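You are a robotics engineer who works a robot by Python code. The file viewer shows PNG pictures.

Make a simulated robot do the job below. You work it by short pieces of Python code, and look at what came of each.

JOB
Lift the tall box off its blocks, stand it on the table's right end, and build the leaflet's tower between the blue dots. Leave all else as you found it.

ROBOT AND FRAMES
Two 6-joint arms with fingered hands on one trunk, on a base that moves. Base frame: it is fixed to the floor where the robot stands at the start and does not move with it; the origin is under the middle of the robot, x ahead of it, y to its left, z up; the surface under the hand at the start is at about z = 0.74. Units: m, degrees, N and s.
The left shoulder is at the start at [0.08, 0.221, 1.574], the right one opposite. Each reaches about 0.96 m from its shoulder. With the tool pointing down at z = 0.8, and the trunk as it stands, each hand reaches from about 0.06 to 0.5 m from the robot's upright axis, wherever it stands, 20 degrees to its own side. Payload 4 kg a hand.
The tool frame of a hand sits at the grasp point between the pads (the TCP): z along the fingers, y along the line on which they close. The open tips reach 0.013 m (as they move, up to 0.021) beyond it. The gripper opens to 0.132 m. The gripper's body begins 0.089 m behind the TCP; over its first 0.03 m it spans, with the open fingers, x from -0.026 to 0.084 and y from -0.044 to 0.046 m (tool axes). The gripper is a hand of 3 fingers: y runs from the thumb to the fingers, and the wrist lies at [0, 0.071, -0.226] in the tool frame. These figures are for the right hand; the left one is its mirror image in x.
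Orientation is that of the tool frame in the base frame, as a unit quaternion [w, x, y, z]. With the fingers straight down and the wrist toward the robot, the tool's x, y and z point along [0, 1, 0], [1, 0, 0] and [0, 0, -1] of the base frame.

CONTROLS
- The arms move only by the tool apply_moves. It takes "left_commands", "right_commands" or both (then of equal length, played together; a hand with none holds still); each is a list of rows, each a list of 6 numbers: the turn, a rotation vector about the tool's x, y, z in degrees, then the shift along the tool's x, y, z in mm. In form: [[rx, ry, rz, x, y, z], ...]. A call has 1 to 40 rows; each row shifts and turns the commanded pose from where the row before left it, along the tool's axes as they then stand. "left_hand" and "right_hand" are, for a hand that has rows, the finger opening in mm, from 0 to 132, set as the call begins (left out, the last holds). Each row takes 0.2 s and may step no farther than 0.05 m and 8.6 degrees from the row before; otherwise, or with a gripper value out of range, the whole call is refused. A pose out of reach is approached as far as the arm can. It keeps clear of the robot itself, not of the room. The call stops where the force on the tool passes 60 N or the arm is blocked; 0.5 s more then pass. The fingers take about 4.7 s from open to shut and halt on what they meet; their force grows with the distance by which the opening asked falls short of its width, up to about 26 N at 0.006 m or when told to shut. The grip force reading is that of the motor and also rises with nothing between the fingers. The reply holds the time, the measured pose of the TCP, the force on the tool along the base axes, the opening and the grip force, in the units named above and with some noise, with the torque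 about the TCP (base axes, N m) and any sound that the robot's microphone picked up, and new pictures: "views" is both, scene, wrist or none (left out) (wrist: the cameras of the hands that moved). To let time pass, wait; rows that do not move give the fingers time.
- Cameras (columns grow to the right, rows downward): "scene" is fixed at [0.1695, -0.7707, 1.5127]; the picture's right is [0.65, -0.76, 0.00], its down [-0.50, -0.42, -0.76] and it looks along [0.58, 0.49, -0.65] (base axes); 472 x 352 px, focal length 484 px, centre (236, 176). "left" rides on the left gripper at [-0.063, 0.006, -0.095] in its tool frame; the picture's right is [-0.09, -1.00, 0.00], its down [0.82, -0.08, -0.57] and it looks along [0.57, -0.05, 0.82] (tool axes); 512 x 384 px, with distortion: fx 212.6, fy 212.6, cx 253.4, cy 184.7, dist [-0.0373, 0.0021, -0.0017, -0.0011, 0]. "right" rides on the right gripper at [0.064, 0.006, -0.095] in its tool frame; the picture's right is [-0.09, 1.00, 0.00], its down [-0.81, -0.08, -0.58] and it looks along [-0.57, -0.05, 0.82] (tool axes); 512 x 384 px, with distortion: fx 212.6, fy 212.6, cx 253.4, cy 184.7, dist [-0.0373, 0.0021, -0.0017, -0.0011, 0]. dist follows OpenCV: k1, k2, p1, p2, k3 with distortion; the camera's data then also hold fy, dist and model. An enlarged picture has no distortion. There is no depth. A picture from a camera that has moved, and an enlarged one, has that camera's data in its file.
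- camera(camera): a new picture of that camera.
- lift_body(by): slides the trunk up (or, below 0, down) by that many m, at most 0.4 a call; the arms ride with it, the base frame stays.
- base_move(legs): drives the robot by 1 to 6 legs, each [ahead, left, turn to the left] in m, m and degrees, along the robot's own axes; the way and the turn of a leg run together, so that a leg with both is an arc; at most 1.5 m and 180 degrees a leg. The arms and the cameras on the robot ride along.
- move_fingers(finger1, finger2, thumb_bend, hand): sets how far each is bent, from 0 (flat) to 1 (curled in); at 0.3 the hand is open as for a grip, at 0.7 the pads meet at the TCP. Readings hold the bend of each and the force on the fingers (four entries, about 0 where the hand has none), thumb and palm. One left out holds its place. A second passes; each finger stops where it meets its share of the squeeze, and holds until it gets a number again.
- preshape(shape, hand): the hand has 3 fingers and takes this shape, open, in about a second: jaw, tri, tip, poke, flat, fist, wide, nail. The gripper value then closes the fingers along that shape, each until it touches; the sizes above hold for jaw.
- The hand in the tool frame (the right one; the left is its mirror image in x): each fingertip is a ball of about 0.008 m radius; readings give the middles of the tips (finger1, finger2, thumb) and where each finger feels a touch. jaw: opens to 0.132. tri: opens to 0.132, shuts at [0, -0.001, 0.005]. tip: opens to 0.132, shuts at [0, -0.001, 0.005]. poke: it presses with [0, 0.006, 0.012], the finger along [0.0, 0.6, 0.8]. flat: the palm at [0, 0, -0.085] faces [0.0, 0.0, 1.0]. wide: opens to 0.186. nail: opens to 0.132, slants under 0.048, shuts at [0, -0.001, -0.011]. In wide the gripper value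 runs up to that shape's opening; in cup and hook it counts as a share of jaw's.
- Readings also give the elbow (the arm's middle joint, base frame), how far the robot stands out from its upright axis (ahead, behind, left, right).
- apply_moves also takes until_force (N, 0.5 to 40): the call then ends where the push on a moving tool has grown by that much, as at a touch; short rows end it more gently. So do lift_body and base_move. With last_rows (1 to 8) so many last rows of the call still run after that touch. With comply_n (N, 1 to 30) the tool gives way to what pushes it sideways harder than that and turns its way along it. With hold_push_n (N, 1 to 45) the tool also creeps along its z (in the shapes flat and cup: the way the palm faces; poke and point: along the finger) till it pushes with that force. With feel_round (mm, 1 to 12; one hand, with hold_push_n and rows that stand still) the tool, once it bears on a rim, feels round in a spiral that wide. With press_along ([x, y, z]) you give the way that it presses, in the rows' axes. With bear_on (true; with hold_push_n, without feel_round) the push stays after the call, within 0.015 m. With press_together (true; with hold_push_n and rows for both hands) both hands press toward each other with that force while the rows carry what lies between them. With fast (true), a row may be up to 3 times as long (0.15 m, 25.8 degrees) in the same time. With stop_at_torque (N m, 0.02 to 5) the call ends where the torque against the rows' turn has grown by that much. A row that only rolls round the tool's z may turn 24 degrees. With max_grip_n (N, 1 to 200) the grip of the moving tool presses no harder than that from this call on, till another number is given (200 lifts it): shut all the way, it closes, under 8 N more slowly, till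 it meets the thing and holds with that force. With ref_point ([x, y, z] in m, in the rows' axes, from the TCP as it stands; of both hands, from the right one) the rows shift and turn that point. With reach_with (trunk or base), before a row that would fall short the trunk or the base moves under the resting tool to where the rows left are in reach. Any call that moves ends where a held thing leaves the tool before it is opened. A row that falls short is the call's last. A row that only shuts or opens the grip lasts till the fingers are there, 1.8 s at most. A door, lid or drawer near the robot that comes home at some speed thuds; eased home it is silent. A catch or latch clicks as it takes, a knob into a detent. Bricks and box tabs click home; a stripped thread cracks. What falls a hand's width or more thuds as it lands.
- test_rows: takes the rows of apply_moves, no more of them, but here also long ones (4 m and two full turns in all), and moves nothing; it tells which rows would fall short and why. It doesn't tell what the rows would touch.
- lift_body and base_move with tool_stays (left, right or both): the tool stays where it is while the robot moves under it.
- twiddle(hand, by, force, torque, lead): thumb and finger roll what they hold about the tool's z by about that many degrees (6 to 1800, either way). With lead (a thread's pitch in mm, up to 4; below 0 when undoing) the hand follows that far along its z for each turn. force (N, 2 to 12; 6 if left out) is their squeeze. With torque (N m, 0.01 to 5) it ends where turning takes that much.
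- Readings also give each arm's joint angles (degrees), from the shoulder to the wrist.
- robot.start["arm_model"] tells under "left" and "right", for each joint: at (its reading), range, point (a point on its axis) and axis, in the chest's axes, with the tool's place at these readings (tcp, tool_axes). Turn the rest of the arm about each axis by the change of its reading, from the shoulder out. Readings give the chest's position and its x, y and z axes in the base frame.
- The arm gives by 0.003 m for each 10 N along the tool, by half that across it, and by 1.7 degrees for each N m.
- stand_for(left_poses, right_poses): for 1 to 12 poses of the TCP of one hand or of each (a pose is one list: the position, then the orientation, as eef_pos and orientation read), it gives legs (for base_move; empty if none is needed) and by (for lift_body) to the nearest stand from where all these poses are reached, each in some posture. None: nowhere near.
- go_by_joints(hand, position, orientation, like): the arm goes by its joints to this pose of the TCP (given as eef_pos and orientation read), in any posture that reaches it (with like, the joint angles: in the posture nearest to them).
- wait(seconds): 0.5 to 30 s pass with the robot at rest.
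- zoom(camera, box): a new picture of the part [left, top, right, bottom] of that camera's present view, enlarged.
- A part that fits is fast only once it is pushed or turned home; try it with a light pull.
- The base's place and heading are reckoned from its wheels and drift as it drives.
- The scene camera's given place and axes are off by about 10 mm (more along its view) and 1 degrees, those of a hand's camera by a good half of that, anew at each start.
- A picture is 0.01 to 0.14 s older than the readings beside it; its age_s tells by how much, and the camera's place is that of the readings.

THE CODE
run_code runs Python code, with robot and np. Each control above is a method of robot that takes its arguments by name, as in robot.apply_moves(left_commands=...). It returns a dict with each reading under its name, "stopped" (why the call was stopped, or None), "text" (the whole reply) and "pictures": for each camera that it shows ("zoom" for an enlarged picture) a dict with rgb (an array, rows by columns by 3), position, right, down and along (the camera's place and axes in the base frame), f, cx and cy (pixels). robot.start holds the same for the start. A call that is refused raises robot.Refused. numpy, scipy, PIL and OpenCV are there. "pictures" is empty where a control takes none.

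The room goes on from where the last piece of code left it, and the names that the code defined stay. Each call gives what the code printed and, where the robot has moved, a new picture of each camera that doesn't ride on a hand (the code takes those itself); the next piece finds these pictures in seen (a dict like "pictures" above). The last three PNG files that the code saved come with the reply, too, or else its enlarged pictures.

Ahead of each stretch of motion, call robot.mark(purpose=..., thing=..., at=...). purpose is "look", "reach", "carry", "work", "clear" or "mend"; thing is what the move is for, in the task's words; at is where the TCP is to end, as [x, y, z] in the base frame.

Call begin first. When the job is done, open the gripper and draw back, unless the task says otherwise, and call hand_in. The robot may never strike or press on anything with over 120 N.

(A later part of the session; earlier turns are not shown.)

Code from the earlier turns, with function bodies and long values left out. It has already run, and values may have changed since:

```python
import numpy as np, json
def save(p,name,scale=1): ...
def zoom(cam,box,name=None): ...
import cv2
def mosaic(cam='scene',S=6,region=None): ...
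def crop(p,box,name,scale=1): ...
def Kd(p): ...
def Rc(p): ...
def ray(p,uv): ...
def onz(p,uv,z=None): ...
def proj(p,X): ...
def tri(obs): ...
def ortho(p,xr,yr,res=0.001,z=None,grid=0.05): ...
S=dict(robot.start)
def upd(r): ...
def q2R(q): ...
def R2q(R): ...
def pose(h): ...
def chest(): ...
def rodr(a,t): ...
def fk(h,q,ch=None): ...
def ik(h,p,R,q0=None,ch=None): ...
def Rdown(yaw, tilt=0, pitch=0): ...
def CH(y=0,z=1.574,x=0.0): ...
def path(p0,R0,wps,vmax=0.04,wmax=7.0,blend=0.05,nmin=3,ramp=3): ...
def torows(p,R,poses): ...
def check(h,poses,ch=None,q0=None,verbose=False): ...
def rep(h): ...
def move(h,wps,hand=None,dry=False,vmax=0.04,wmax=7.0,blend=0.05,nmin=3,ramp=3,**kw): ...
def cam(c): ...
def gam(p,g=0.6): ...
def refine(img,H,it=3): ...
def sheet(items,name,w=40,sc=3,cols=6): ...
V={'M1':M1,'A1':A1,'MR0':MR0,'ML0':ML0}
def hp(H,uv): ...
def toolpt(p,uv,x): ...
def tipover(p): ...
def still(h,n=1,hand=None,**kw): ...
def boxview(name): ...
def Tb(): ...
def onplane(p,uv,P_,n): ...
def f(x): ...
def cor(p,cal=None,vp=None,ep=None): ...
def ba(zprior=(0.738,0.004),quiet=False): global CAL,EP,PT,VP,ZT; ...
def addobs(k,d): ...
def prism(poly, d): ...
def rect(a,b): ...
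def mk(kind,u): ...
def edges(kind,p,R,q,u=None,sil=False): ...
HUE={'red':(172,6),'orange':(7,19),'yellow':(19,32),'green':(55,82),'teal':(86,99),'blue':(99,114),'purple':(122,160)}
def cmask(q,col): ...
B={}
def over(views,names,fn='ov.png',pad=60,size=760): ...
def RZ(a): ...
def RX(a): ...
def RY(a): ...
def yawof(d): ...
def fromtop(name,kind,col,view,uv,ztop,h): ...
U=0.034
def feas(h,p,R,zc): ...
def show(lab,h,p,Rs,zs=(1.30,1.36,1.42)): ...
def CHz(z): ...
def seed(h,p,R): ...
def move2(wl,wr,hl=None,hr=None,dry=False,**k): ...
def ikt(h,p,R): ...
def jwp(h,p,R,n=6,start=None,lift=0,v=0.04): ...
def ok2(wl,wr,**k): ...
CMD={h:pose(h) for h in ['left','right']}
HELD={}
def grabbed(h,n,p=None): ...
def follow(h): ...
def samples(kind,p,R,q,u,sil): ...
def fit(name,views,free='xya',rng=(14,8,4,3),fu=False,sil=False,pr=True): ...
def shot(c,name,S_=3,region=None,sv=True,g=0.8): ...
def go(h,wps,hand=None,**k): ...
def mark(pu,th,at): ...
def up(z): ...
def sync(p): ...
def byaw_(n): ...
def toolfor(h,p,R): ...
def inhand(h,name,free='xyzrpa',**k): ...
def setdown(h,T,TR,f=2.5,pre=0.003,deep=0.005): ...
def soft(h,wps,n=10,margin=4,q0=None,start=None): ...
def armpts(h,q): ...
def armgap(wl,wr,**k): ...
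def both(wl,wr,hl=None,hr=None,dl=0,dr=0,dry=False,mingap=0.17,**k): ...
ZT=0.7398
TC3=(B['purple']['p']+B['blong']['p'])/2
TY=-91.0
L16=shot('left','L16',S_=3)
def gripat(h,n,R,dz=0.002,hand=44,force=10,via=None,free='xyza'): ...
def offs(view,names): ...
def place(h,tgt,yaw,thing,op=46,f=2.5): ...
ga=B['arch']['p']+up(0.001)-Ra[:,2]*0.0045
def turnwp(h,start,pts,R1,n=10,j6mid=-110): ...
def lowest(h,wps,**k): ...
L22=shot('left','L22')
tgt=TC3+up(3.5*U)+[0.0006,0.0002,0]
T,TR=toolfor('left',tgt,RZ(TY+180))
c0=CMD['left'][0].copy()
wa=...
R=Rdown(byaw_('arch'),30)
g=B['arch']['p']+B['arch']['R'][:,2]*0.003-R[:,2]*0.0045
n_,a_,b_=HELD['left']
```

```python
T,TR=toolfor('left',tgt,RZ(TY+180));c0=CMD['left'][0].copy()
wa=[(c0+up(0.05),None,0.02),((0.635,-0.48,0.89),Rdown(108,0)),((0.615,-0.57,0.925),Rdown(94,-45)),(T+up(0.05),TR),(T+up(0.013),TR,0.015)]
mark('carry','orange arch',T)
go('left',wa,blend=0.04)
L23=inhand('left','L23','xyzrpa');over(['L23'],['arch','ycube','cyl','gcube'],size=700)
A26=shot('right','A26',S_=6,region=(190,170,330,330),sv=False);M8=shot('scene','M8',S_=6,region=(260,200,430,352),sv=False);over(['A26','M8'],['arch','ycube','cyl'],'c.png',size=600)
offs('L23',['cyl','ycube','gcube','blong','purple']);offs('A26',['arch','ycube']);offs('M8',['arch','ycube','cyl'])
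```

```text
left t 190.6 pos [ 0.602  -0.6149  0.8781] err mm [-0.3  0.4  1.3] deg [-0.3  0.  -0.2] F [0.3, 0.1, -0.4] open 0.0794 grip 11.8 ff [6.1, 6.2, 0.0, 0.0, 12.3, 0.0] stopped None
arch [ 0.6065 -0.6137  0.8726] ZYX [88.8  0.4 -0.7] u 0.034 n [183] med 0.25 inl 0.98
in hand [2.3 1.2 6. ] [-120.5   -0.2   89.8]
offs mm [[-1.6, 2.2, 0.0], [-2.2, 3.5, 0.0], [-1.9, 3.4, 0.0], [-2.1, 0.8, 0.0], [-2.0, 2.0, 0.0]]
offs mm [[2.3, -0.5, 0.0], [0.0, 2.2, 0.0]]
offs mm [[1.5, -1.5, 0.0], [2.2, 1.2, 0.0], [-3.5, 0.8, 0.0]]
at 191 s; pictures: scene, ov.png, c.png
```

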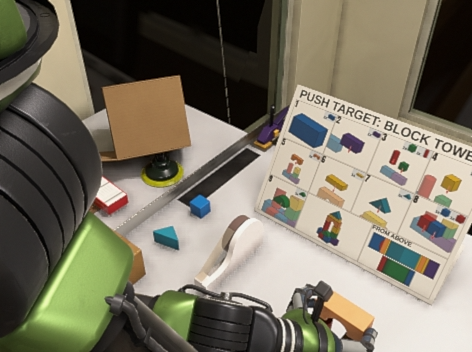

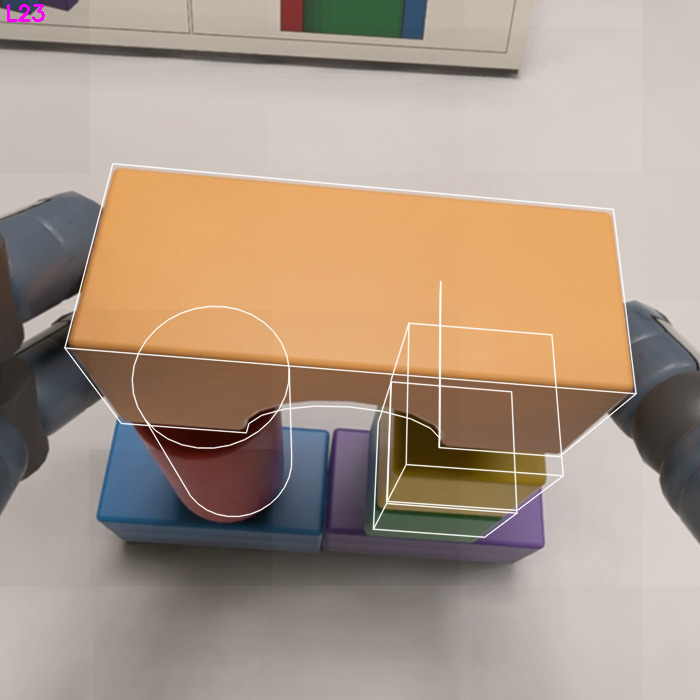

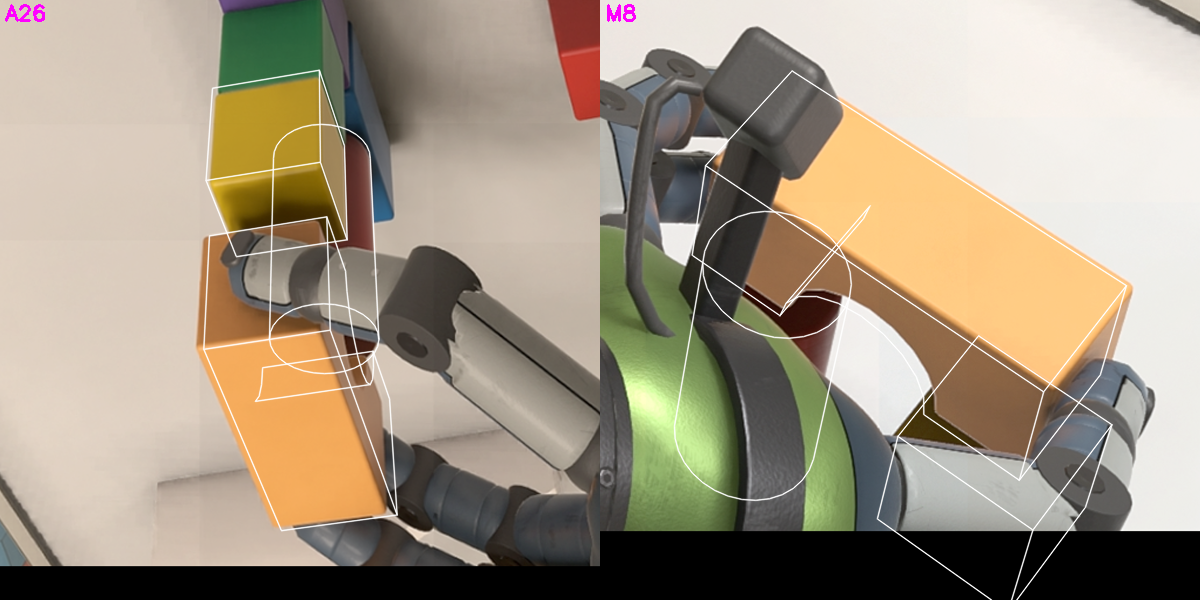

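```python
place('left',tgt+[-0.002,0.0024,0],TY,'orange arch',op=104,f=2.0)
o=offs('P_arch',['cyl','ycube','gcube','blong','purple']);B['arch']['p']-=o;print('left over mm',(B['arch']['p']-tgt)*1000);B['arch']['p'][2]=ZT+3.5*U
A27=shot('right','A27',S_=6,region=(190,170,330,330),sv=False);over(['P_arch','A27'],['arch'],'c.png',size=600,pad=160)
```

```text
shift mm [ -2.    1.5 -13.8]
left t 192.7 pos [ 0.6012 -0.6139  0.8642] err mm [ 0.8 -0.6  5.4] deg [ 0.2 -0.  -0.2] F [0.3, 0.7, 1.5] open 0.0794 grip 12.2 ff [6.3, 6.5, 0.0, 0.1, 12.3, 0.0] stopped stopped in row 8 (left hand): the force on the tool changed by as much as was asked; the commanded pose now lies on the row's line, as far along as the tool got
z err mm 0.4
left t 193.9 pos [ 0.6012 -0.6139  0.864 ] err mm [ 0.   0.  -0.2] deg [-0.2  0.   0. ] F [-0.1, 0.0, -0.2] open 0.1026 grip 0.0 ff [0.1, 0.0, 0.0, 0.0, 0.1, 0.0] stopped None
arch [ 0.6051 -0.6136  0.8587] ZYX [88.8  0.   0. ] u 0.034 n [184] med 0.28 inl 0.95
offs mm [[-1.3, 1.5, 0.0], [-1.6, 2.8, 0.0], [-1.4, 2.9, 0.0], [-1.2, 0.6, 0.0], [-1.4, 1.1, 0.0]]
left over mm [-0.0434 -0.6948 -0.1369]
at 194 s; pictures: scene, c.png
```

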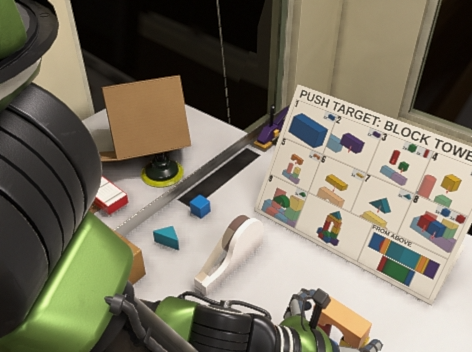

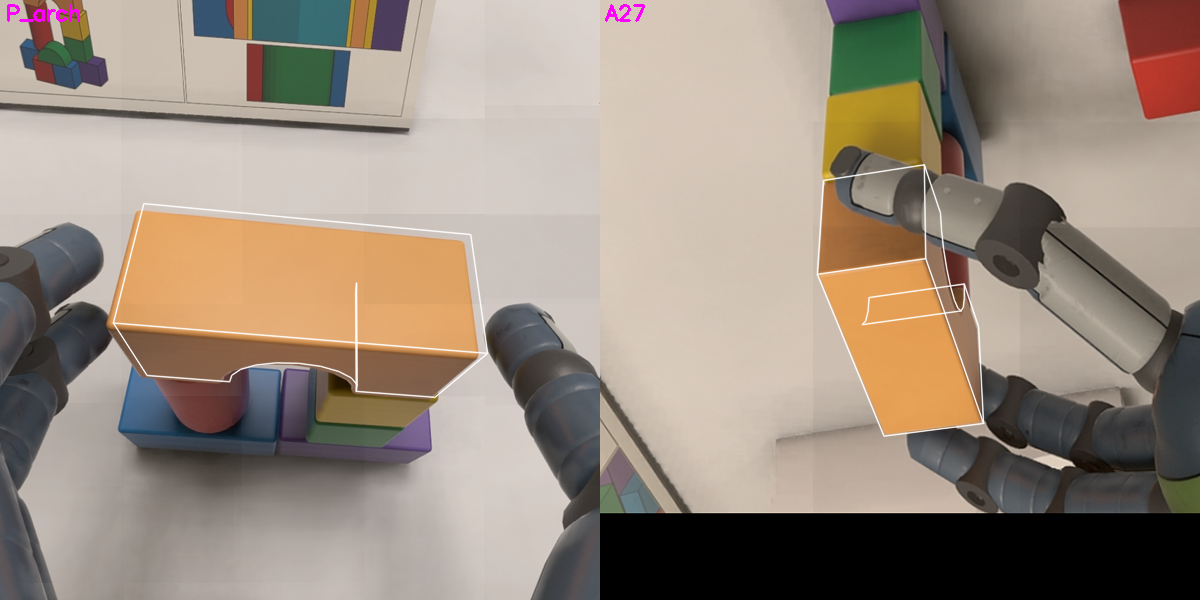

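```python
c0=CMD['left'][0].copy();R0=CMD['left'][1]
wl=[(c0+[-0.035,0,0.045],None,0.018),((0.55,-0.52,0.96),Rdown(92,-52)),((0.56,-0.15,0.96),Rdown(115,-30)),((0.56,0.19,0.93),Rdown(142,-22))]
tgt=B['arch']['p']+up(0.75*U);tgt[:2]=(tgt[:2]+TC3[:2])/2;T,TR=toolfor('right',tgt,RZ(TY));print(T,yawof(TR[:,1]),ikt('right',T,TR),ikt('right',T+up(0.06),TR))
wr=[((0.59,-0.72,0.99),Rdown(-184,3)),(T+up(0.05),TR),(T+up(0.012),TR,0.015)]
both(wl,wr,dr=10,blend=0.06,dry=True)
```

```text
[ 0.6059 -0.6164  0.892 ] 177.54951860215627 (array([ 16.0409,  -1.7601,   0.    , 126.4357,   8.7824, -85.5211, 168.7731]), 2.0591106719201964e-13) (array([ 16.0234,   3.9684,   0.    , 131.8615,   8.8012, -96.543 , 170.4894]), 4.653871711978174e-13)
27 rows gap 0.158 3 err 2.0 0.0 left hand would fall short: row 16, 17, 18, 19 (row 16: joint 3 at its end (1 is at the shoulder); short by 0.011 m and 1.0 degrees; another posture of the arm reaches the last pose; with reach_with the robot looks for a place from which the rows are in reach)
[0.18 0.17 0.16 0.16 0.16 0.17 0.19 0.22 0.24 0.27 0.3  0.32 0.35 0.37 0.4  0.43 0.44 0.44 0.44 0.44 0.44 0.44 0.44 0.44 0.44 0.44 0.44] [ -71.  -17.    0.   78.  -38. -100.  104.] [ 47.  18.   0. 147.  39. -36. 152.] [  16.   -1.    0.  113.    9. -106.  143.] [ 58.  27.   0. 131.  25. -88. 170.]
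at 194 s; pictures: scene
```

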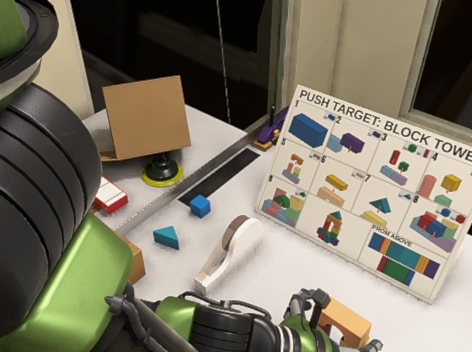

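```python
wl=[(c0+[-0.02,0,0.05],None,0.018),((0.58,-0.52,0.96),Rdown(92,-50)),((0.60,-0.15,0.95),Rdown(115,-24)),((0.56,0.19,0.93),Rdown(142,-22))]
mark('carry','yellow plank',T)
both(wl,wr,hl=44,dr=8,blend=0.06,mingap=0.15)
A28=inhand('right','A28','xyzrpa');over(['A28'],['plank','arch','ycube'],size=700)
M9=shot('scene','M9',S_=6,sv=False);over(['M9'],['plank','arch','ycube','cyl'],'c.png',size=500)
offs('A28',['arch','ycube','gcube','purple'])
L24=shot('left','L24');sync(L24)
```

```text
27 rows gap 0.165 3 err 0.0 0.0 every row is in reach
left t 200.6 pos [0.5545 0.1908 0.9304] err mm [-5.5  0.8  0.4] deg [ 0.2 -0.1 -0. ] F [0.4, 0.2, -0.2] open 0.0793 grip 11.7 ff [6.5, 6.4, 0.1, 0.0, 13.0, 0.0] stopped None
right t 200.6 pos [ 0.6079 -0.6184  0.9046] err mm [ 2.  -2.   0.6] deg [-0.1  0.1 -0.1] F [0.1, 0.1, 0.5] open 0.0299 grip 10.0 ff [5.0, 5.0, 0.1, 0.0, 9.9, 0.0] stopped None
plank [ 0.6077 -0.6163  0.8967] ZYX [-91.1   0.5  -0. ] u 0.034 n [121] med 0.05 inl 1.0
in hand [-1.4  0.1  7.9] [180.   -0.5  -1.5]
offs mm [[0.0, 0.0, 0.0], [-0.1, 3.2, 0.0], [-0.2, 3.2, 0.0], [-0.0, 1.8, 0.0]]
at 201 s; pictures: scene, ov.png, c.png, L24.png
```

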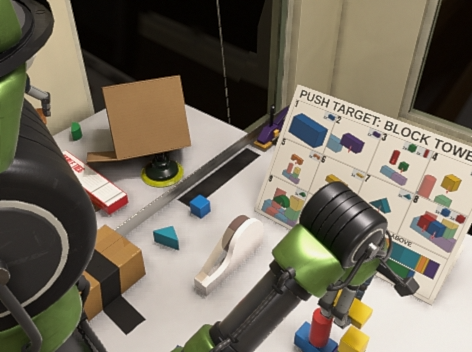

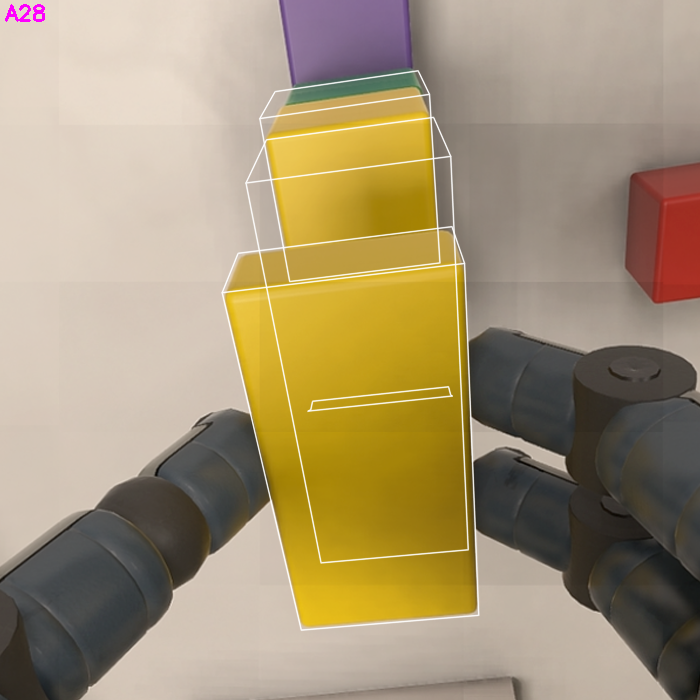

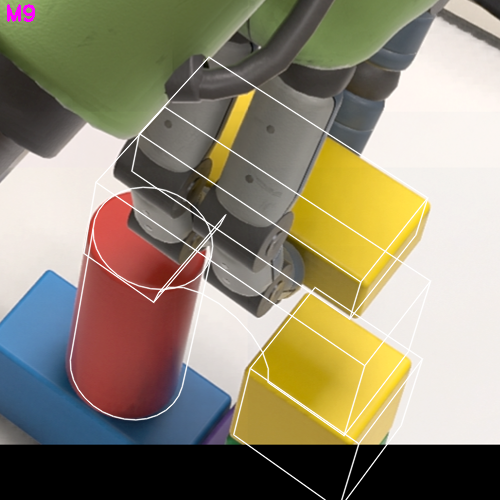

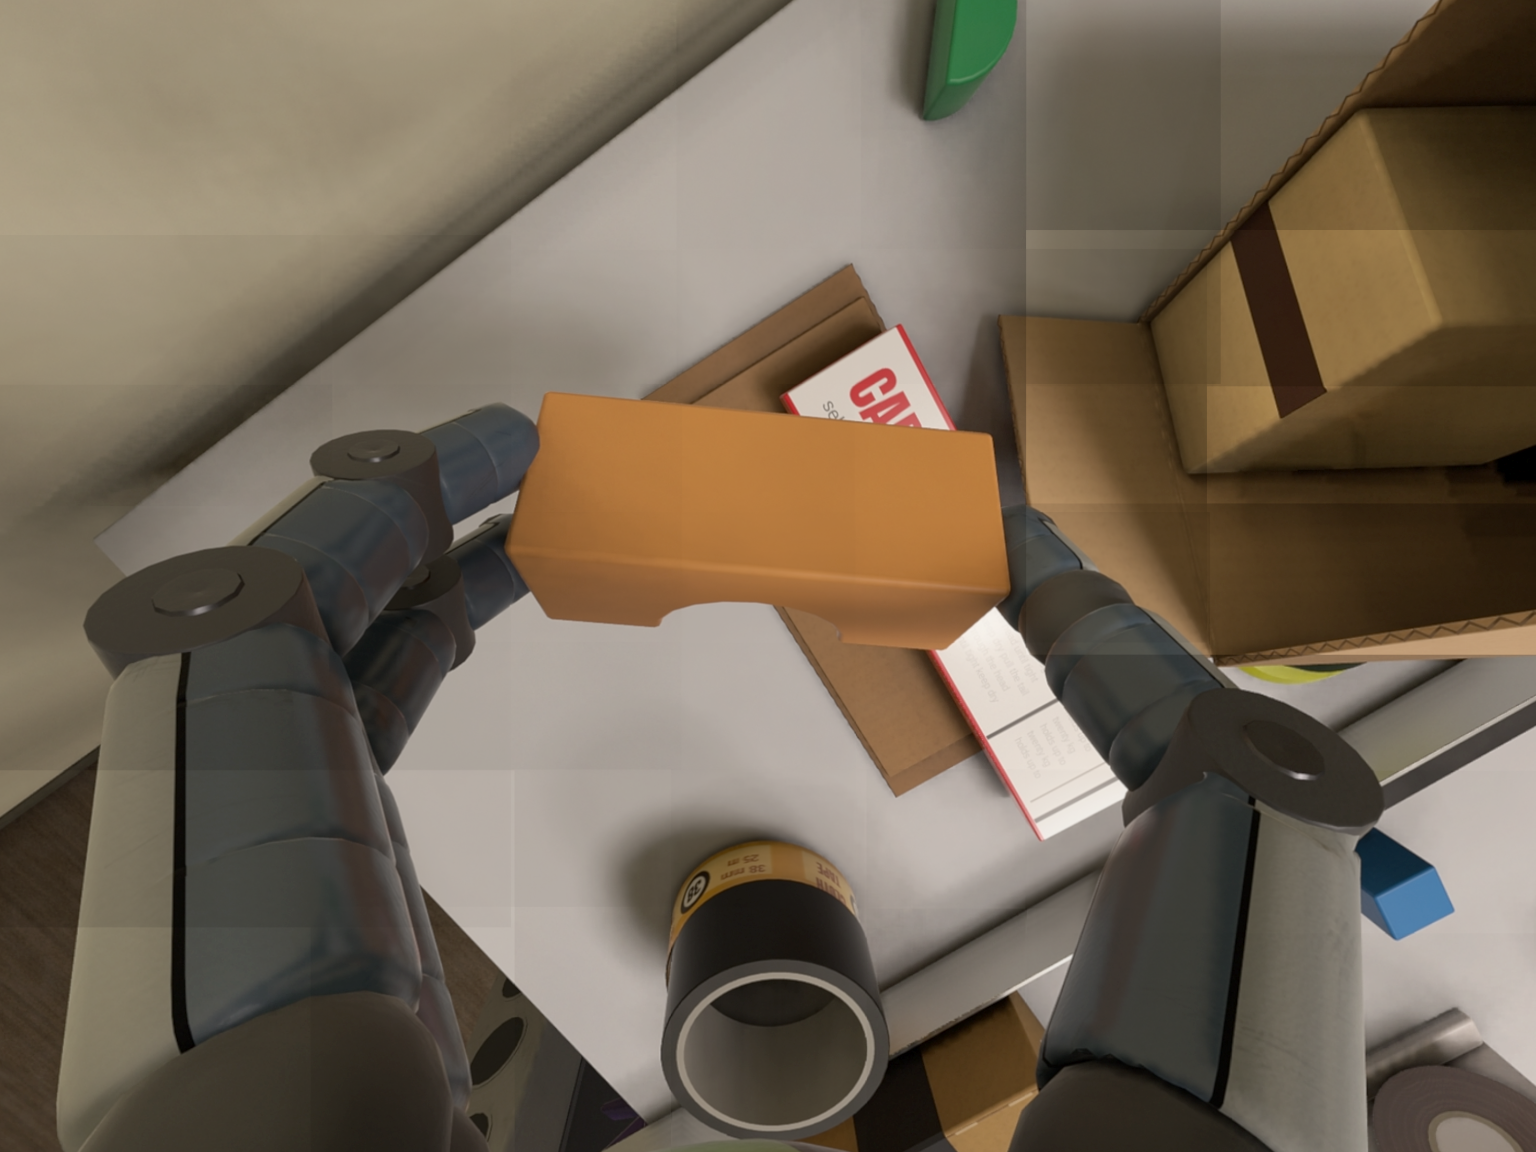

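```python
follow('left');fit('arch',['L24'],'xyzrpa',rng=(24,14,8,4,3));grabbed('left','arch',L24)
n_,a_,b_=HELD['left'];print('tips in arch frame',((np.array(S['left_fingertips'])-a_)@b_*1000).round(1),((np.array(S['left_touch'])-a_)@b_*1000).round(1))
over(['L24'],['arch'],size=600)
offs('M9',['cyl','ycube','blong']);offs('M7',['cyl','gcube','blong'])
```

```text
arch [0.5539 0.1896 0.9203] ZYX [141.6  -0.2  37.5] u 0.034 n [137] med 0.25 inl 0.91
in hand [ 5.6 -0.3  8.6] [-120.2   -0.    90.4]
tips in arch frame [[ 49.5  -5.   16.8]
 [ 49.5   6.5  -4. ]
 [-49.4   0.9   7.3]] [[ 43.4  -6.   17.3]
 [ 43.5   6.4  -4. ]
 [-42.    1.1   7.3]]
offs mm [[-1.4, 1.0, 0.0], [-1.9, 1.3, 0.0], [-1.2, 0.2, 0.0]]
offs mm [[-1.6, 1.0, 0.0], [-1.8, 1.4, 0.0], [-1.3, 0.2, 0.0]]
at 201 s; pictures: ov.png
```

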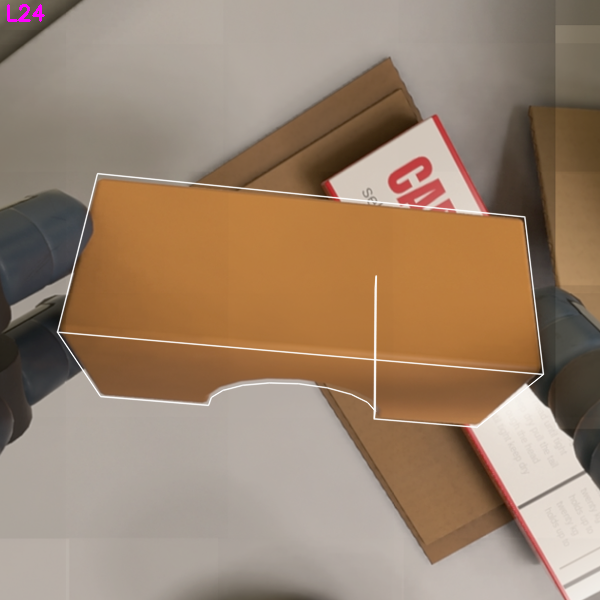

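```python
tga=TC3+up(3.5*U)+[0.0006,0.0006,0];T,TR=toolfor('left',tga+[-0.0015,0.002,0],RZ(TY+180))
wl=[((0.60,-0.15,0.95),Rdown(115,-24)),((0.60,-0.52,0.95),Rdown(92,-52)),(T+up(0.05),TR),(T+up(0.016),TR,0.015)]
wr=[(CMD['right'][0]+up(0.04),None,0.02),((0.59,-0.72,0.99),Rdown(-184,3)),((0.53,-0.93,1.03),Rdown(-190,8))]
mark('mend','orange arch',T)
both(wl,wr,blend=0.06,mingap=0.15)
L25=inhand('left','L25','xyzrpa');over(['L25'],['arch','ycube','cyl','gcube'],size=600)
o=offs('L25',['cyl','ycube','gcube','blong','purple'])
```

```text
26 rows gap 0.16 22 err 0.0 0.0 every row is in reach
left t 206.9 pos [ 0.6049 -0.6127  0.8849] err mm [ 4.5 -0.9  1. ] deg [-0.1 -0.2  0.1] F [0.3, 0.6, -0.5] open 0.0793 grip 11.9 ff [6.5, 6.4, 0.0, 0.0, 12.8, 0.0] stopped None
right t 206.9 pos [ 0.5297 -0.9305  1.029 ] err mm [-0.3 -0.5 -1. ] deg [ 0.2 -0.2  0.3] F [0.2, -0.1, 0.2] open 0.0299 grip 9.7 ff [4.8, 4.5, 0.0, 0.1, 9.2, 0.0] stopped None
arch [ 0.6098 -0.6132  0.8755] ZYX [89.1  0.5 -0.1] u 0.034 n [179] med 0.21 inl 0.96
in hand [ 5.7 -0.3  8.7] [-120.1   -0.3   90.1]
offs mm [[-0.6, 2.1, 0.0], [-1.5, -1.2, 0.0], [-1.2, 3.0, 0.0], [-1.0, 0.6, 0.0], [-1.2, 1.9, 0.0]]
at 207 s; pictures: scene, ov.png
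```

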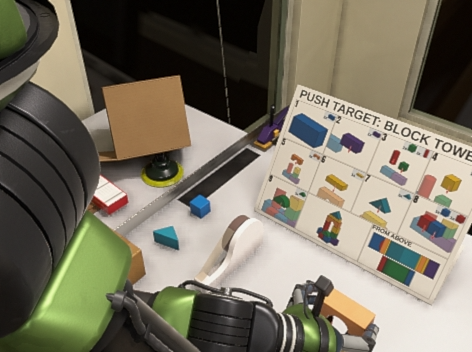

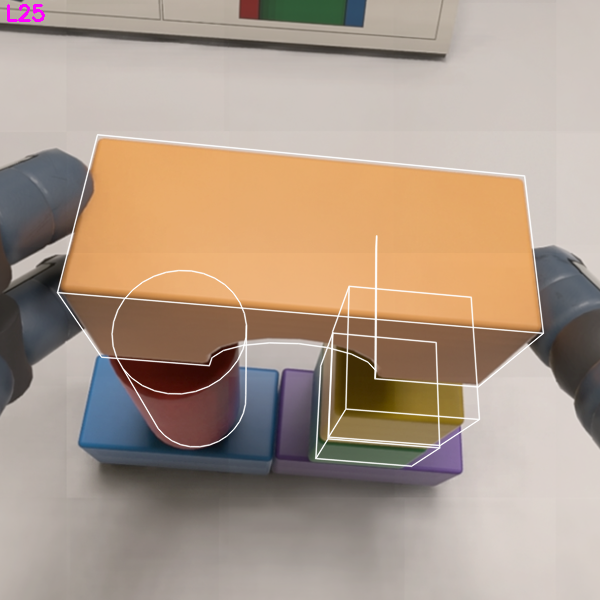

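```python
place('left',tga+[-0.0011,0.0019,0],TY,'orange arch',op=104,f=2.0)
o=offs('P_arch',['cyl','gcube','blong','purple']);B['arch']['p']-=o;print('left over mm',(B['arch']['p']-tga)*1000);B['arch']['p'][2]=ZT+3.5*U
assert S['left_opening']>0.1 and max(S['left_finger forces'])<0.5
c0=CMD['left'][0].copy()
wl=[(c0+[-0.02,0,0.05],None,0.018),((0.58,-0.52,0.96),Rdown(92,-50)),((0.60,-0.15,0.95),Rdown(115,-24)),((0.56,0.19,0.93),Rdown(142,-22))]
tgt=B['arch']['p']+up(0.75*U);T,TR=toolfor('right',tgt+[0,0.002,0],RZ(TY))
wr=[((0.59,-0.72,0.99),Rdown(-184,3)),(T+up(0.05),TR),(T+up(0.014),TR,0.015)]
mark('carry','yellow plank',T)
both(wl,wr,dr=8,blend=0.06,mingap=0.15)
A29=inhand('right','A29','xyzrpa');over(['A29'],['plank','arch','ycube'],size=600)
M10=shot('scene','M10',S_=6,sv=False);over(['M10'],['plank','arch','ycube','cyl'],'c.png',size=500)
offs('A29',['arch','ycube','gcube','purple']);offs('M10',['plank','arch','ycube','cyl','blong'])
```

```text
shift mm [ -4.4   0.9 -16.7]
left t 209.3 pos [ 0.5992 -0.6118  0.868 ] err mm [-1.6  0.1  4.9] deg [0.  0.  0.1] F [-0.1, 0.4, 1.3] open 0.0793 grip 11.9 ff [6.5, 6.6, 0.0, 0.0, 12.9, 0.1] stopped stopped in row 9 (left hand): the force on the tool changed by as much as was asked; the commanded pose now lies on the row's line, as far along as the tool got
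z err mm -0.1
left t 210.5 pos [ 0.5992 -0.6117  0.8678] err mm [ 0.   0.1 -0.2] deg [0. 0. 0.] F [-0.5, -0.7, 0.4] open 0.1027 grip 0.0 ff [0.0, 0.0, 0.0, 0.0, 0.0, 0.0] stopped None
arch [ 0.6042 -0.6115  0.8579] ZYX [89.3  0.   0. ] u 0.034 n [184] med 0.3 inl 0.94
offs mm [[-2.0, 2.1, 0.0], [-2.0, 3.7, 0.0], [-2.0, 1.1, 0.0], [-2.0, 2.1, 0.0]]
left over mm [-0.2516  0.4898 -0.9144]
27 rows gap 0.156 3 err 0.0 0.0 every row is in reach
left t 217.2 pos [0.5594 0.1902 0.9285] err mm [-0.6  0.2 -1.5] deg [-0.1 -0.1  0.2] F [0.0, -0.9, -0.6] open 0.1028 grip 0.0 ff [0.1, 0.0, 0.0, 0.0, 0.0, 0.0] stopped None
right t 217.2 pos [ 0.6061 -0.6121  0.9066] err mm [-0.2  1.   0.4] deg [ 0.2  0.  -0.2] F [-0.5, 0.1, 0.3] open 0.0299 grip 10.0 ff [4.9, 4.4, 0.0, 0.0, 9.2, 0.1] stopped None
plank [ 0.6058 -0.6105  0.8992] ZYX [-91.1  -0.3  -0. ] u 0.034 n [134] med 0.04 inl 1.0
in hand [-1.   0.5  8.1] [180.   -0.   -1.7]
offs mm [[-0.2, 3.3, 0.0], [1.7, 0.2, 0.0], [-0.6, 4.3, 0.0], [-0.5, 2.6, 0.0]]
offs mm [[0.2, -3.0, 0.0], [-1.2, 0.4, 0.0], [-2.3, 1.3, 0.0], [-1.2, 1.2, 0.0], [-1.2, 0.2, 0.0]]
at 217 s; pictures: scene, ov.png, c.png
```

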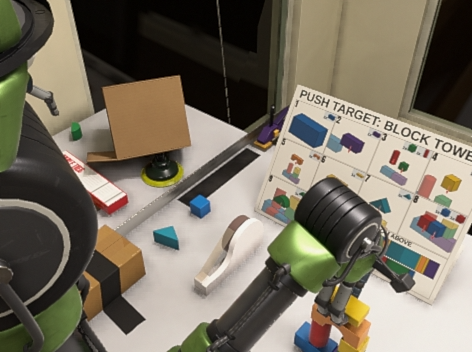

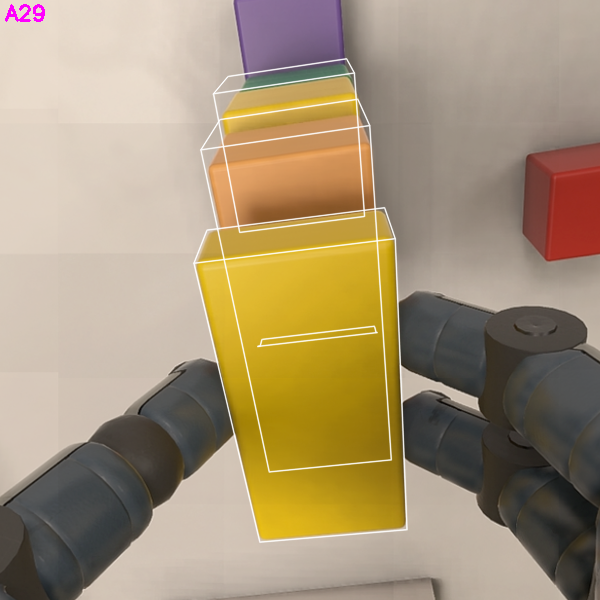

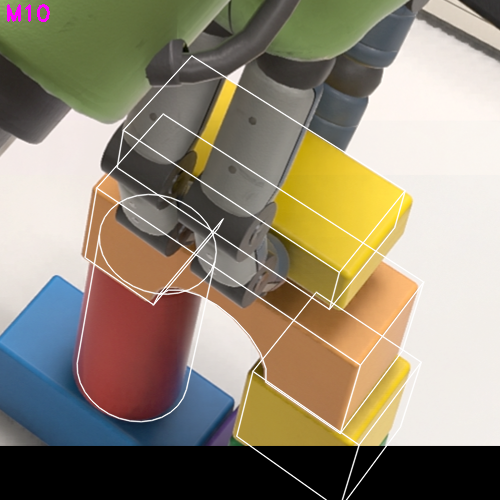

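```python
place('right',tgt+[-0.0005,0.0033,0],TY,'yellow plank',op=50,f=2.0)
B['plank']['p']-=offs('P_plank',['arch']);print('left over mm',(B['plank']['p']-tgt)*1000);B['plank']['p'][2]=ZT+4.25*U
over(['P_plank'],['plank','arch'],'c.png',size=400)
r=upd(robot.lift_body(by=0.05));CMD={h:pose(h) for h in CMD};print(S['chest position'],S['right_eef_pos'])
C=onz(cor(L16),[(818,474),(728,560)],ZT+U);print(C)
d=RZ(-45)@(C[0]-C[1]);a=yawof(d);R_=RZ(a)@RX(90);B['tri'].update(R=R_,p=np.r_[(C[1]-R_[:,2]*0.635*U)[:2],ZT+U/2])
fit('tri',['L16','M10'],'xya');over(['L16','M10'],['tri'],size=400)
yt=yawof(B['tri']['R'][:,2]);print(yt)
show('tri','right',B['tri']['p']+B['tri']['R'][:,2]*0.001+up(0.015),[(yt,),(yt,0,-10),(yt,0,-20),(yt,10),(yt,-10)],(1.378,))
```

```text
shift mm [ -0.1   0.1 -14.9]
right t 219.5 pos [ 0.6067 -0.6142  0.8892] err mm [ 0.5 -2.8  1.8] deg [ 0.  -0.  -0.1] F [0.0, -0.1, 0.9] open 0.0299 grip 9.5 ff [4.8, 4.4, 0.0, 0.0, 9.2, 0.0] stopped stopped in row 9 (right hand): the force on the tool changed by as much as was asked; the commanded pose now lies on the row's line, as far along as the tool got
z err mm -3.2
right t 220.7 pos [ 0.6062 -0.6138  0.8887] err mm [-0.5  0.4 -0.5] deg [0. 0. 0.] F [0.2, 0.0, 0.0] open 0.0497 grip 0.0 ff [0.0, 0.0, 0.0, 0.0, 0.1, 0.0] stopped None
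plank [ 0.6056 -0.6115  0.8822] ZYX [-91.2   0.    0. ] u 0.034 n [135] med 0.02 inl 1.0
offs mm [[-0.5, 3.0, 0.0]]
left over mm [-0.1629 -0.6967 -2.0773]
[0.1432, -0.3004, 1.3791] [0.6065, -0.6134, 0.9381]
[[ 0.5938 -0.1727  0.7738]
 [ 0.6327 -0.1937  0.7738]]
tri [ 0.6101 -0.202   0.7568] ZYX [106.  -0.  90.] u 0.034 n [24, 140] med 0.33 inl 0.87
16.029430356404365
tri     r (np.float64(16.029430356404365),) | ----   40 -115   22
tri     r (np.float64(16.029430356404365), 0, -10) | ----   63 -115   24
tri     r (np.float64(16.029430356404365), 0, -20) | ok--   74 -110   25
tri     r (np.float64(16.029430356404365), 10) | ----   46 -115   16
tri     r (np.float64(16.029430356404365), -10) | ----   34 -115   29
at 222 s; pictures: scene, c.png, ov.png
```

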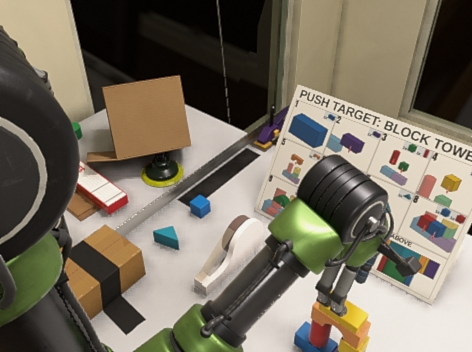

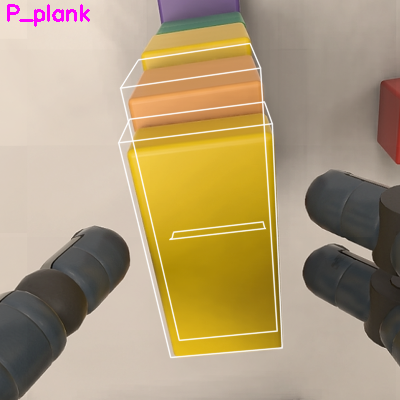

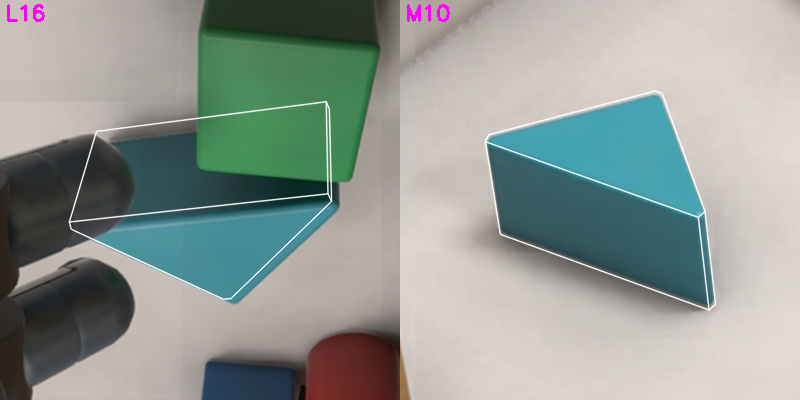

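```python
gt=B['tri']['p']+B['tri']['R'][:,2]*0.001+up(0.013)
for zc in (1.40,1.41,1.42,1.43,1.44):
    print(zc,[ (q[[3,5]].round(0).tolist(),round(e,1)) for q,e in [feas('right',gt,Rdown(16),zc),feas('right',gt+up(0.02),Rdown(16,0,-4),zc),feas('right',gt+up(0.05),Rdown(16,0,-20),zc)]])
zs=(1.33,1.38,1.425)
show('tip','right',(0.52,-0.45,0.757),[(-90,0,-45),(-90,0,0),(-110,0,-45),(-110,0,0)],zs)
show('triP','right',(0.606,-0.615,0.91),[(-181,)],zs)
show('bcube','right',(0.725,-0.187,0.763),[(-90,),(-90,15),(180,)],zs)
show('bcubeP','right',(0.50,-0.633,0.763),[(-180,),(-180,15)],zs)
show('pair','right',(0.57,-0.615,0.763),[(90,-20),(-90,45)],zs)
show('half','left',(0.716,0.283,0.768),[(142,-22)],zs)
show('halftip','left',(0.52,-0.44,0.757),[(90,-22,0),(120,-22,0),(150,-22,0)],zs)
```

```text
1.4 [([40.0, -113.0], 0.0), ([51.0, -115.0], 8.4), ([78.0, -115.0], 0.0)]
1.41 [([35.0, -110.0], 0.0), ([51.0, -115.0], 0.6), ([77.0, -113.0], 0.0)]
1.42 [([30.0, -107.0], 0.0), ([48.0, -113.0], 0.0), ([75.0, -111.0], 0.0)]
1.43 [([22.0, -102.0], 0.0), ([45.0, -111.0], 0.0), ([73.0, -110.0], 0.0)]
1.44 [([12.0, -96.0], 2.3), ([41.0, -108.0], 0.0), ([71.0, -108.0], 0.0)]
tip     r (-90, 0, -45)  | ok--  103 -101  120 | okok   94  -93  121 | okok   86  -85  121
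tip     r (-90, 0, 0)    | okok  113  -98   97 | okok  105  -92   92 | okok   96  -86   87
tip     r (-110, 0, -45) | ok--   98 -102  136 | okok   90  -93  137 | okok   81  -86  137
tip     r (-110, 0, 0)   | okok  116  -85  113 | okok  108  -78  107 | okok   99  -72  103
triP    r (-181,)        | okok  128  -89  168 | okok  123  -80  166 | okok  117  -72  165
bcube   r (-90,)         | okok   57  -72  111 | okok   45  -64  104 | okok   21  -53   92
bcube   r (-90, 15)      | okok   72  -63  108 | okok   61  -56  103 | okok   49  -48   96
bcube   r (180,)         | okok   65  -61 -136 | okok   54  -53 -131 | okok   39  -44 -123
bcubeP  r (-180,)        | okok  121  -65  149 | okok  113  -57  146 | okok  105  -50  142
bcubeP  r (-180, 15)     | okok  123  -55  161 | okok  114  -47  161 | okok  105  -40  162
pair    r (90, -20)      | okok  115  -78  -87 | okok  106  -72  -81 | okok   98  -66  -76
pair    r (-90, 45)      | okok  109  -90   32 | okok   99  -86   25 | okok   89  -82   19
half    l (142, -22)     | okok   72  -69   87 | okok   62  -62   80 | okok   49  -55   73
halftip l (90, -22, 0)   | okok  101  -55  133 | okok   93  -47  130 | okok   84  -39  128
halftip l (120, -22, 0)  | ----   94  -57 -172 | ----   86  -50 -172 | ----   78  -43 -172
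halftip l (150, -22, 0)  | okok   86  -73 -150 | okok   77  -66 -145 | okok   67  -60 -138
at 222 s; pictures: none, as the robot has not moved
```

```python
mark('reach','teal roof block',gt)
r=upd(robot.lift_body(by=0.046));CMD={h:pose(h) for h in CMD};print(S['chest position'],S['right_eef_pos'])
wr=[((0.62,-0.50,0.97),Rdown(-130,0,0)),((0.63,-0.36,0.93),Rdown(-60,8,-10)),((0.62,-0.25,0.875),Rdown(-8,0,-30)),(gt+up(0.052),Rdown(16,0,-23),0.025)]
go('right',wr,hand=50,blend=0.05,wmax=8.2)
A30=shot('right','A30',sv=False);sync(A30);fit('tri',['A30'],'xyza',rng=(24,14,8,4,3));over(['A30'],['tri'],size=600)
```

```text
[0.1428, -0.3011, 1.4257] [0.607, -0.6126, 0.9848]
right t 229.2 pos [ 0.6084 -0.2012  0.8203] err mm [-2.6  0.5 -1.5] deg [-0.2  0.1  0.2] F [0.6, -0.5, 0.4] open 0.0497 grip 0.2 ff [0.0, 0.1, 0.0, 0.0, 0.0, 0.1] stopped None
tri [ 0.6255 -0.2117  0.7266] ZYX [105.9  -0.   90. ] u 0.034 n [127] med 0.07 inl 0.96
at 229 s; pictures: scene, ov.png
```

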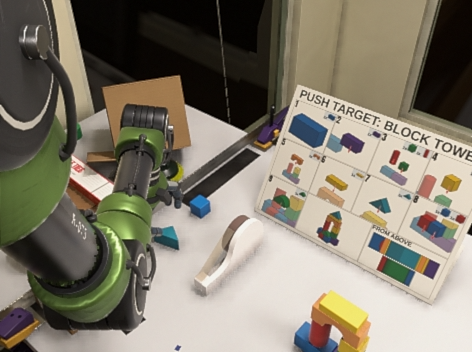

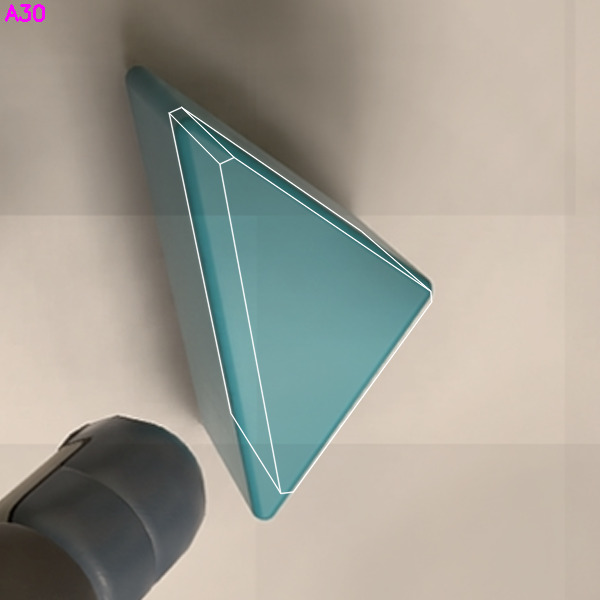

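```python
mk0=mk
def mk(kind,u):
    if kind!='tri':return mk0(kind,u)
    v,F=prism([(-u,-u/3),(u,-u/3),(0,2*u/3)],u);N=[];E={}
    for j,f in enumerate(F):
        n=sum(np.cross(v[f[i]],v[f[(i+1)%len(f)]]) for i in range(len(f)));N.append(n/np.linalg.norm(n))
        for i in range(len(f)):E.setdefault(tuple(sorted((f[i],f[(i+1)%len(f)]))),[]).append(j)
    return v,F,np.array(N),E
def coarse(n,view,r=0.02):
    q=cor(V[view]);m=cmask(q,B[n]['col'])[::2,::2];v=mk(B[n]['kind'],U)[0]@B[n]['R'].T+B[n]['p'];best=(-1e9,0)
    for dx in np.arange(-r,r,0.002):
        for dy in np.arange(-r,r,0.002):
            im=np.zeros(m.shape,np.uint8);cv2.fillConvexPoly(im,cv2.convexHull(np.int32(proj(q,v+[dx,dy,0])/2)),1);s=2*(m&(im>0)).sum()-int(im.sum())
            if s>best[0]:best=(s,np.array([dx,dy,0]))
    B[n]['p']=B[n]['p']+best[1];print('coarse',best[1])
B['tri']['p']=np.array([0.6101,-0.202,ZT+U/2]);coarse('tri','A30',0.012)
for BEV in (0.0012,0.002,0.0016):fit('tri',['A30'],'xya');fit('tri',['A30'],'xyza',rng=(8,4,3))
over(['A30'],['tri'],size=600)
```

```text
coarse [ 0.008 -0.004  0.   ]
tri [ 0.6183 -0.2063  0.7568] ZYX [106.1   0.   90. ] u 0.034 n [104] med 0.23 inl 0.91
tri [ 0.6141 -0.203   0.7742] ZYX [106.   0.  90.] u 0.034 n [93] med 0.14 inl 1.0
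tri [ 0.6139 -0.2029  0.7742] ZYX [106.   0.  90.] u 0.034 n [75] med 0.08 inl 0.98
tri [ 0.6121 -0.2015  0.7818] ZYX [106.   0.  90.] u 0.034 n [70] med 0.06 inl 1.0
tri [ 0.6122 -0.2015  0.7818] ZYX [106.  -0.  90.] u 0.034 n [72] med 0.07 inl 0.97
tri [ 0.6126 -0.2019  0.78  ] ZYX [105.9   0.   90. ] u 0.034 n [75] med 0.08 inl 0.98
at 229 s; pictures: ov.png
```

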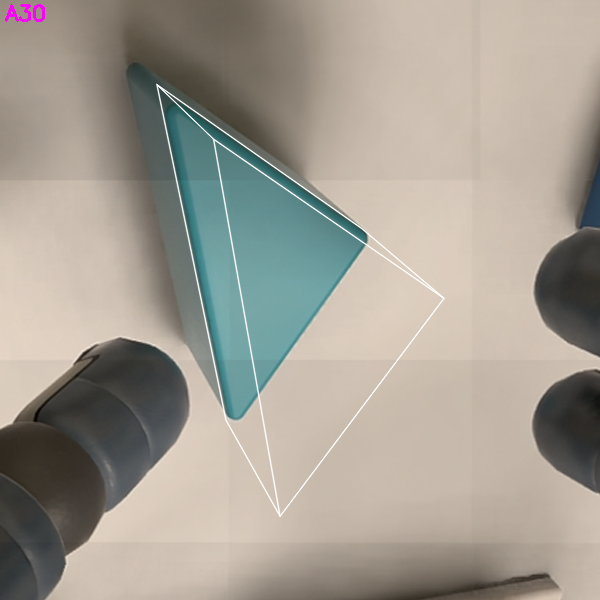

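```python
HUE['teal']=(60,100);BEV=0.0016
B['tri']['p']=np.array([0.6101,-0.202,ZT+U/2]);coarse('tri','A30',0.012)
fit('tri',['A30'],'xya');fit('tri',['A30'],'xyza',rng=(8,4,3))
over(['A30'],['tri'],size=600)
```

```text
coarse [0.002 0.    0.   ]
tri [ 0.6102 -0.1999  0.7568] ZYX [105.7  -0.   90. ] u 0.034 n [129] med 0.17 inl 1.0
tri [ 0.6112 -0.2006  0.7547] ZYX [106.1   0.   90. ] u 0.034 n [137] med 0.28 inl 1.0
at 229 s; pictures: ov.png
```

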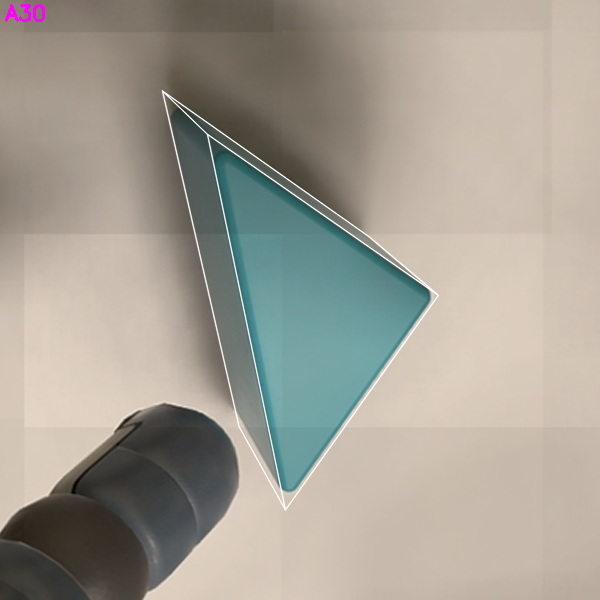

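```python
B['tri']['p']=np.array([0.6107,-0.2003,0.7558]);R=Rdown(16);g=B['tri']['p']+B['tri']['R'][:,2]*0.001+up(0.0127)
go('right',[(g+up(0.024),Rdown(16,0,-7),0.015),(g,R,0.008)],hand=38,blend=0.01)
still('right',1,hand=0,max_grip_n=8);print(S['right_fingertips'],S.get('right_touch'),S['right_joint angles'])
grabbed('right','tri');A31=inhand('right','A31','xyza');over(['A31'],['tri'],size=500)
def tipsin(h):
    n_,a_,b_=HELD[h];print('tips in block frame',((np.array(S[h+'_fingertips'])-a_)@b_*1000).round(1).tolist())
tipsin('right')
def lowpts(h,R):
    n_,a_,b_=HELD[h];v=(mk(B[n_]['kind'],U)[0]@b_.T+a_)@R.T;t=np.array(S[h+'_fingertips'])@R.T
    return v[:,2].min()+0.0006,t[:,2]-[0.008,0.008,0.009]
for ph in (38,42,45,50):print(ph,lowpts('right',Rdown(-95,0,-ph)))
```

```text
right t 231.5 pos [ 0.6127 -0.2005  0.7681] err mm [ 1.  -0.5 -0.4] deg [-0.1 -0.3  0.1] F [-0.5, 0.3, -0.3] open 0.0375 grip 0.2 ff [0.1, 0.0, 0.0, 0.0, 0.0, 0.0] stopped None
right t 233.2 pos [ 0.6126 -0.2005  0.7681] err mm [ 0.9 -0.5 -0.4] deg [-0.1 -0.3  0.1] F [0.6, 0.0, 0.2] open 0.0224 grip 6.9 ff [2.9, 2.9, 0.0, 0.1, 5.8, 0.1] stopped None
[[0.0118, 0.0177, 0.0048], [-0.0119, 0.0179, 0.0049], [0.0002, -0.0201, 0.0034]] [[0.0071, 0.0142, 0.0047], [-0.0066, 0.0138, 0.0059], [0.0005, -0.013, 0.0045]] [-36.7, 38.6, 0.0, 30.2, 13.4, -106.0, 20.0]
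in hand [ 0.8 -1.8 12.3] [-89.7   0.2   0. ]
tri [ 0.6106 -0.2016  0.7545] ZYX [105.7  -0.   90. ] u 0.034 n [98] med 0.17 inl 0.98
in hand [-0.9 -1.8 14. ] [-89.7   0.2   0.4]
tips in block frame [[12.9, 9.3, 19.4], [-10.8, 9.2, 19.8], [1.0, 10.5, -18.3]]
38 (np.float64(-0.032191579165233596), array([-0.0009, -0.0008, -0.0241]))
42 (np.float64(-0.031520127597112604), array([ 0.0003,  0.0003, -0.025 ]))
45 (np.float64(-0.03091363723006583), array([ 0.0011,  0.0012, -0.0256]))
50 (np.float64(-0.029711799990791456), array([ 0.0025,  0.0026, -0.0266]))
at 233 s; pictures: scene, ov.png
```

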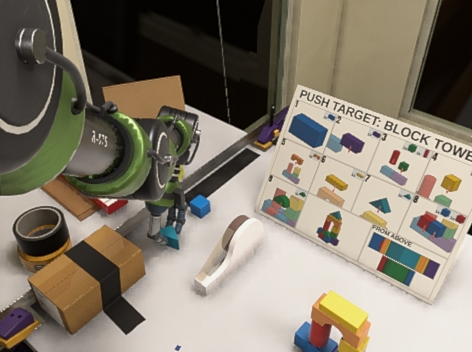

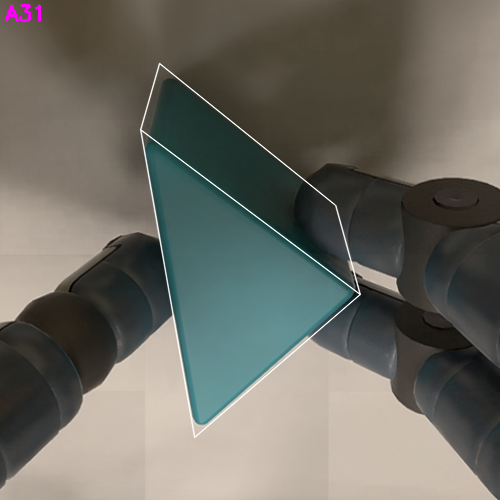

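```python
Rt=Rdown(-100,0,-45);T=np.array([0.515,-0.455,ZT-0.001+0.0305]);c0=CMD['right'][0].copy()
mark('work','teal roof block',T)
go('right',[(c0+up(0.024),Rdown(16,0,-7),0.012),(c0+[0,-0.005,0.06],Rdown(12,0,-26),0.025),((0.595,-0.28,0.87),Rdown(-20,0,-40)),((0.535,-0.42,0.845),Rdown(-85,0,-45)),(T+up(0.04),Rt),(T+up(0.012),Rt,0.015)],blend=0.03,wmax=8)
A32=inhand('right','A32','xyzrpa');over(['A32'],['tri'],size=500);tipsin('right');print(lowpts('right',Rt))
```

```text
right t 238.6 pos [ 0.5143 -0.4561  0.7827] err mm [-0.7 -1.1  1.4] deg [0.2 0.1 0. ] F [-0.2, 0.0, -0.5] open 0.022 grip 8.0 ff [3.7, 3.7, 0.0, 0.1, 7.7, 0.0] stopped None
tri [ 0.511  -0.464   0.7719] ZYX [-9.3 -1.  46. ] u 0.034 n [105] med 0.07 inl 1.0
in hand [-1.6 -1.4 13.8] [-89.1   1.2   0.3]
tips in block frame [[13.7, 9.0, 18.8], [-10.0, 9.4, 19.2], [1.7, 8.7, -18.0]]
(np.float64(-0.030844041298154972), array([ 0.0011,  0.0012, -0.026 ]))
at 239 s; pictures: scene, ov.png
```

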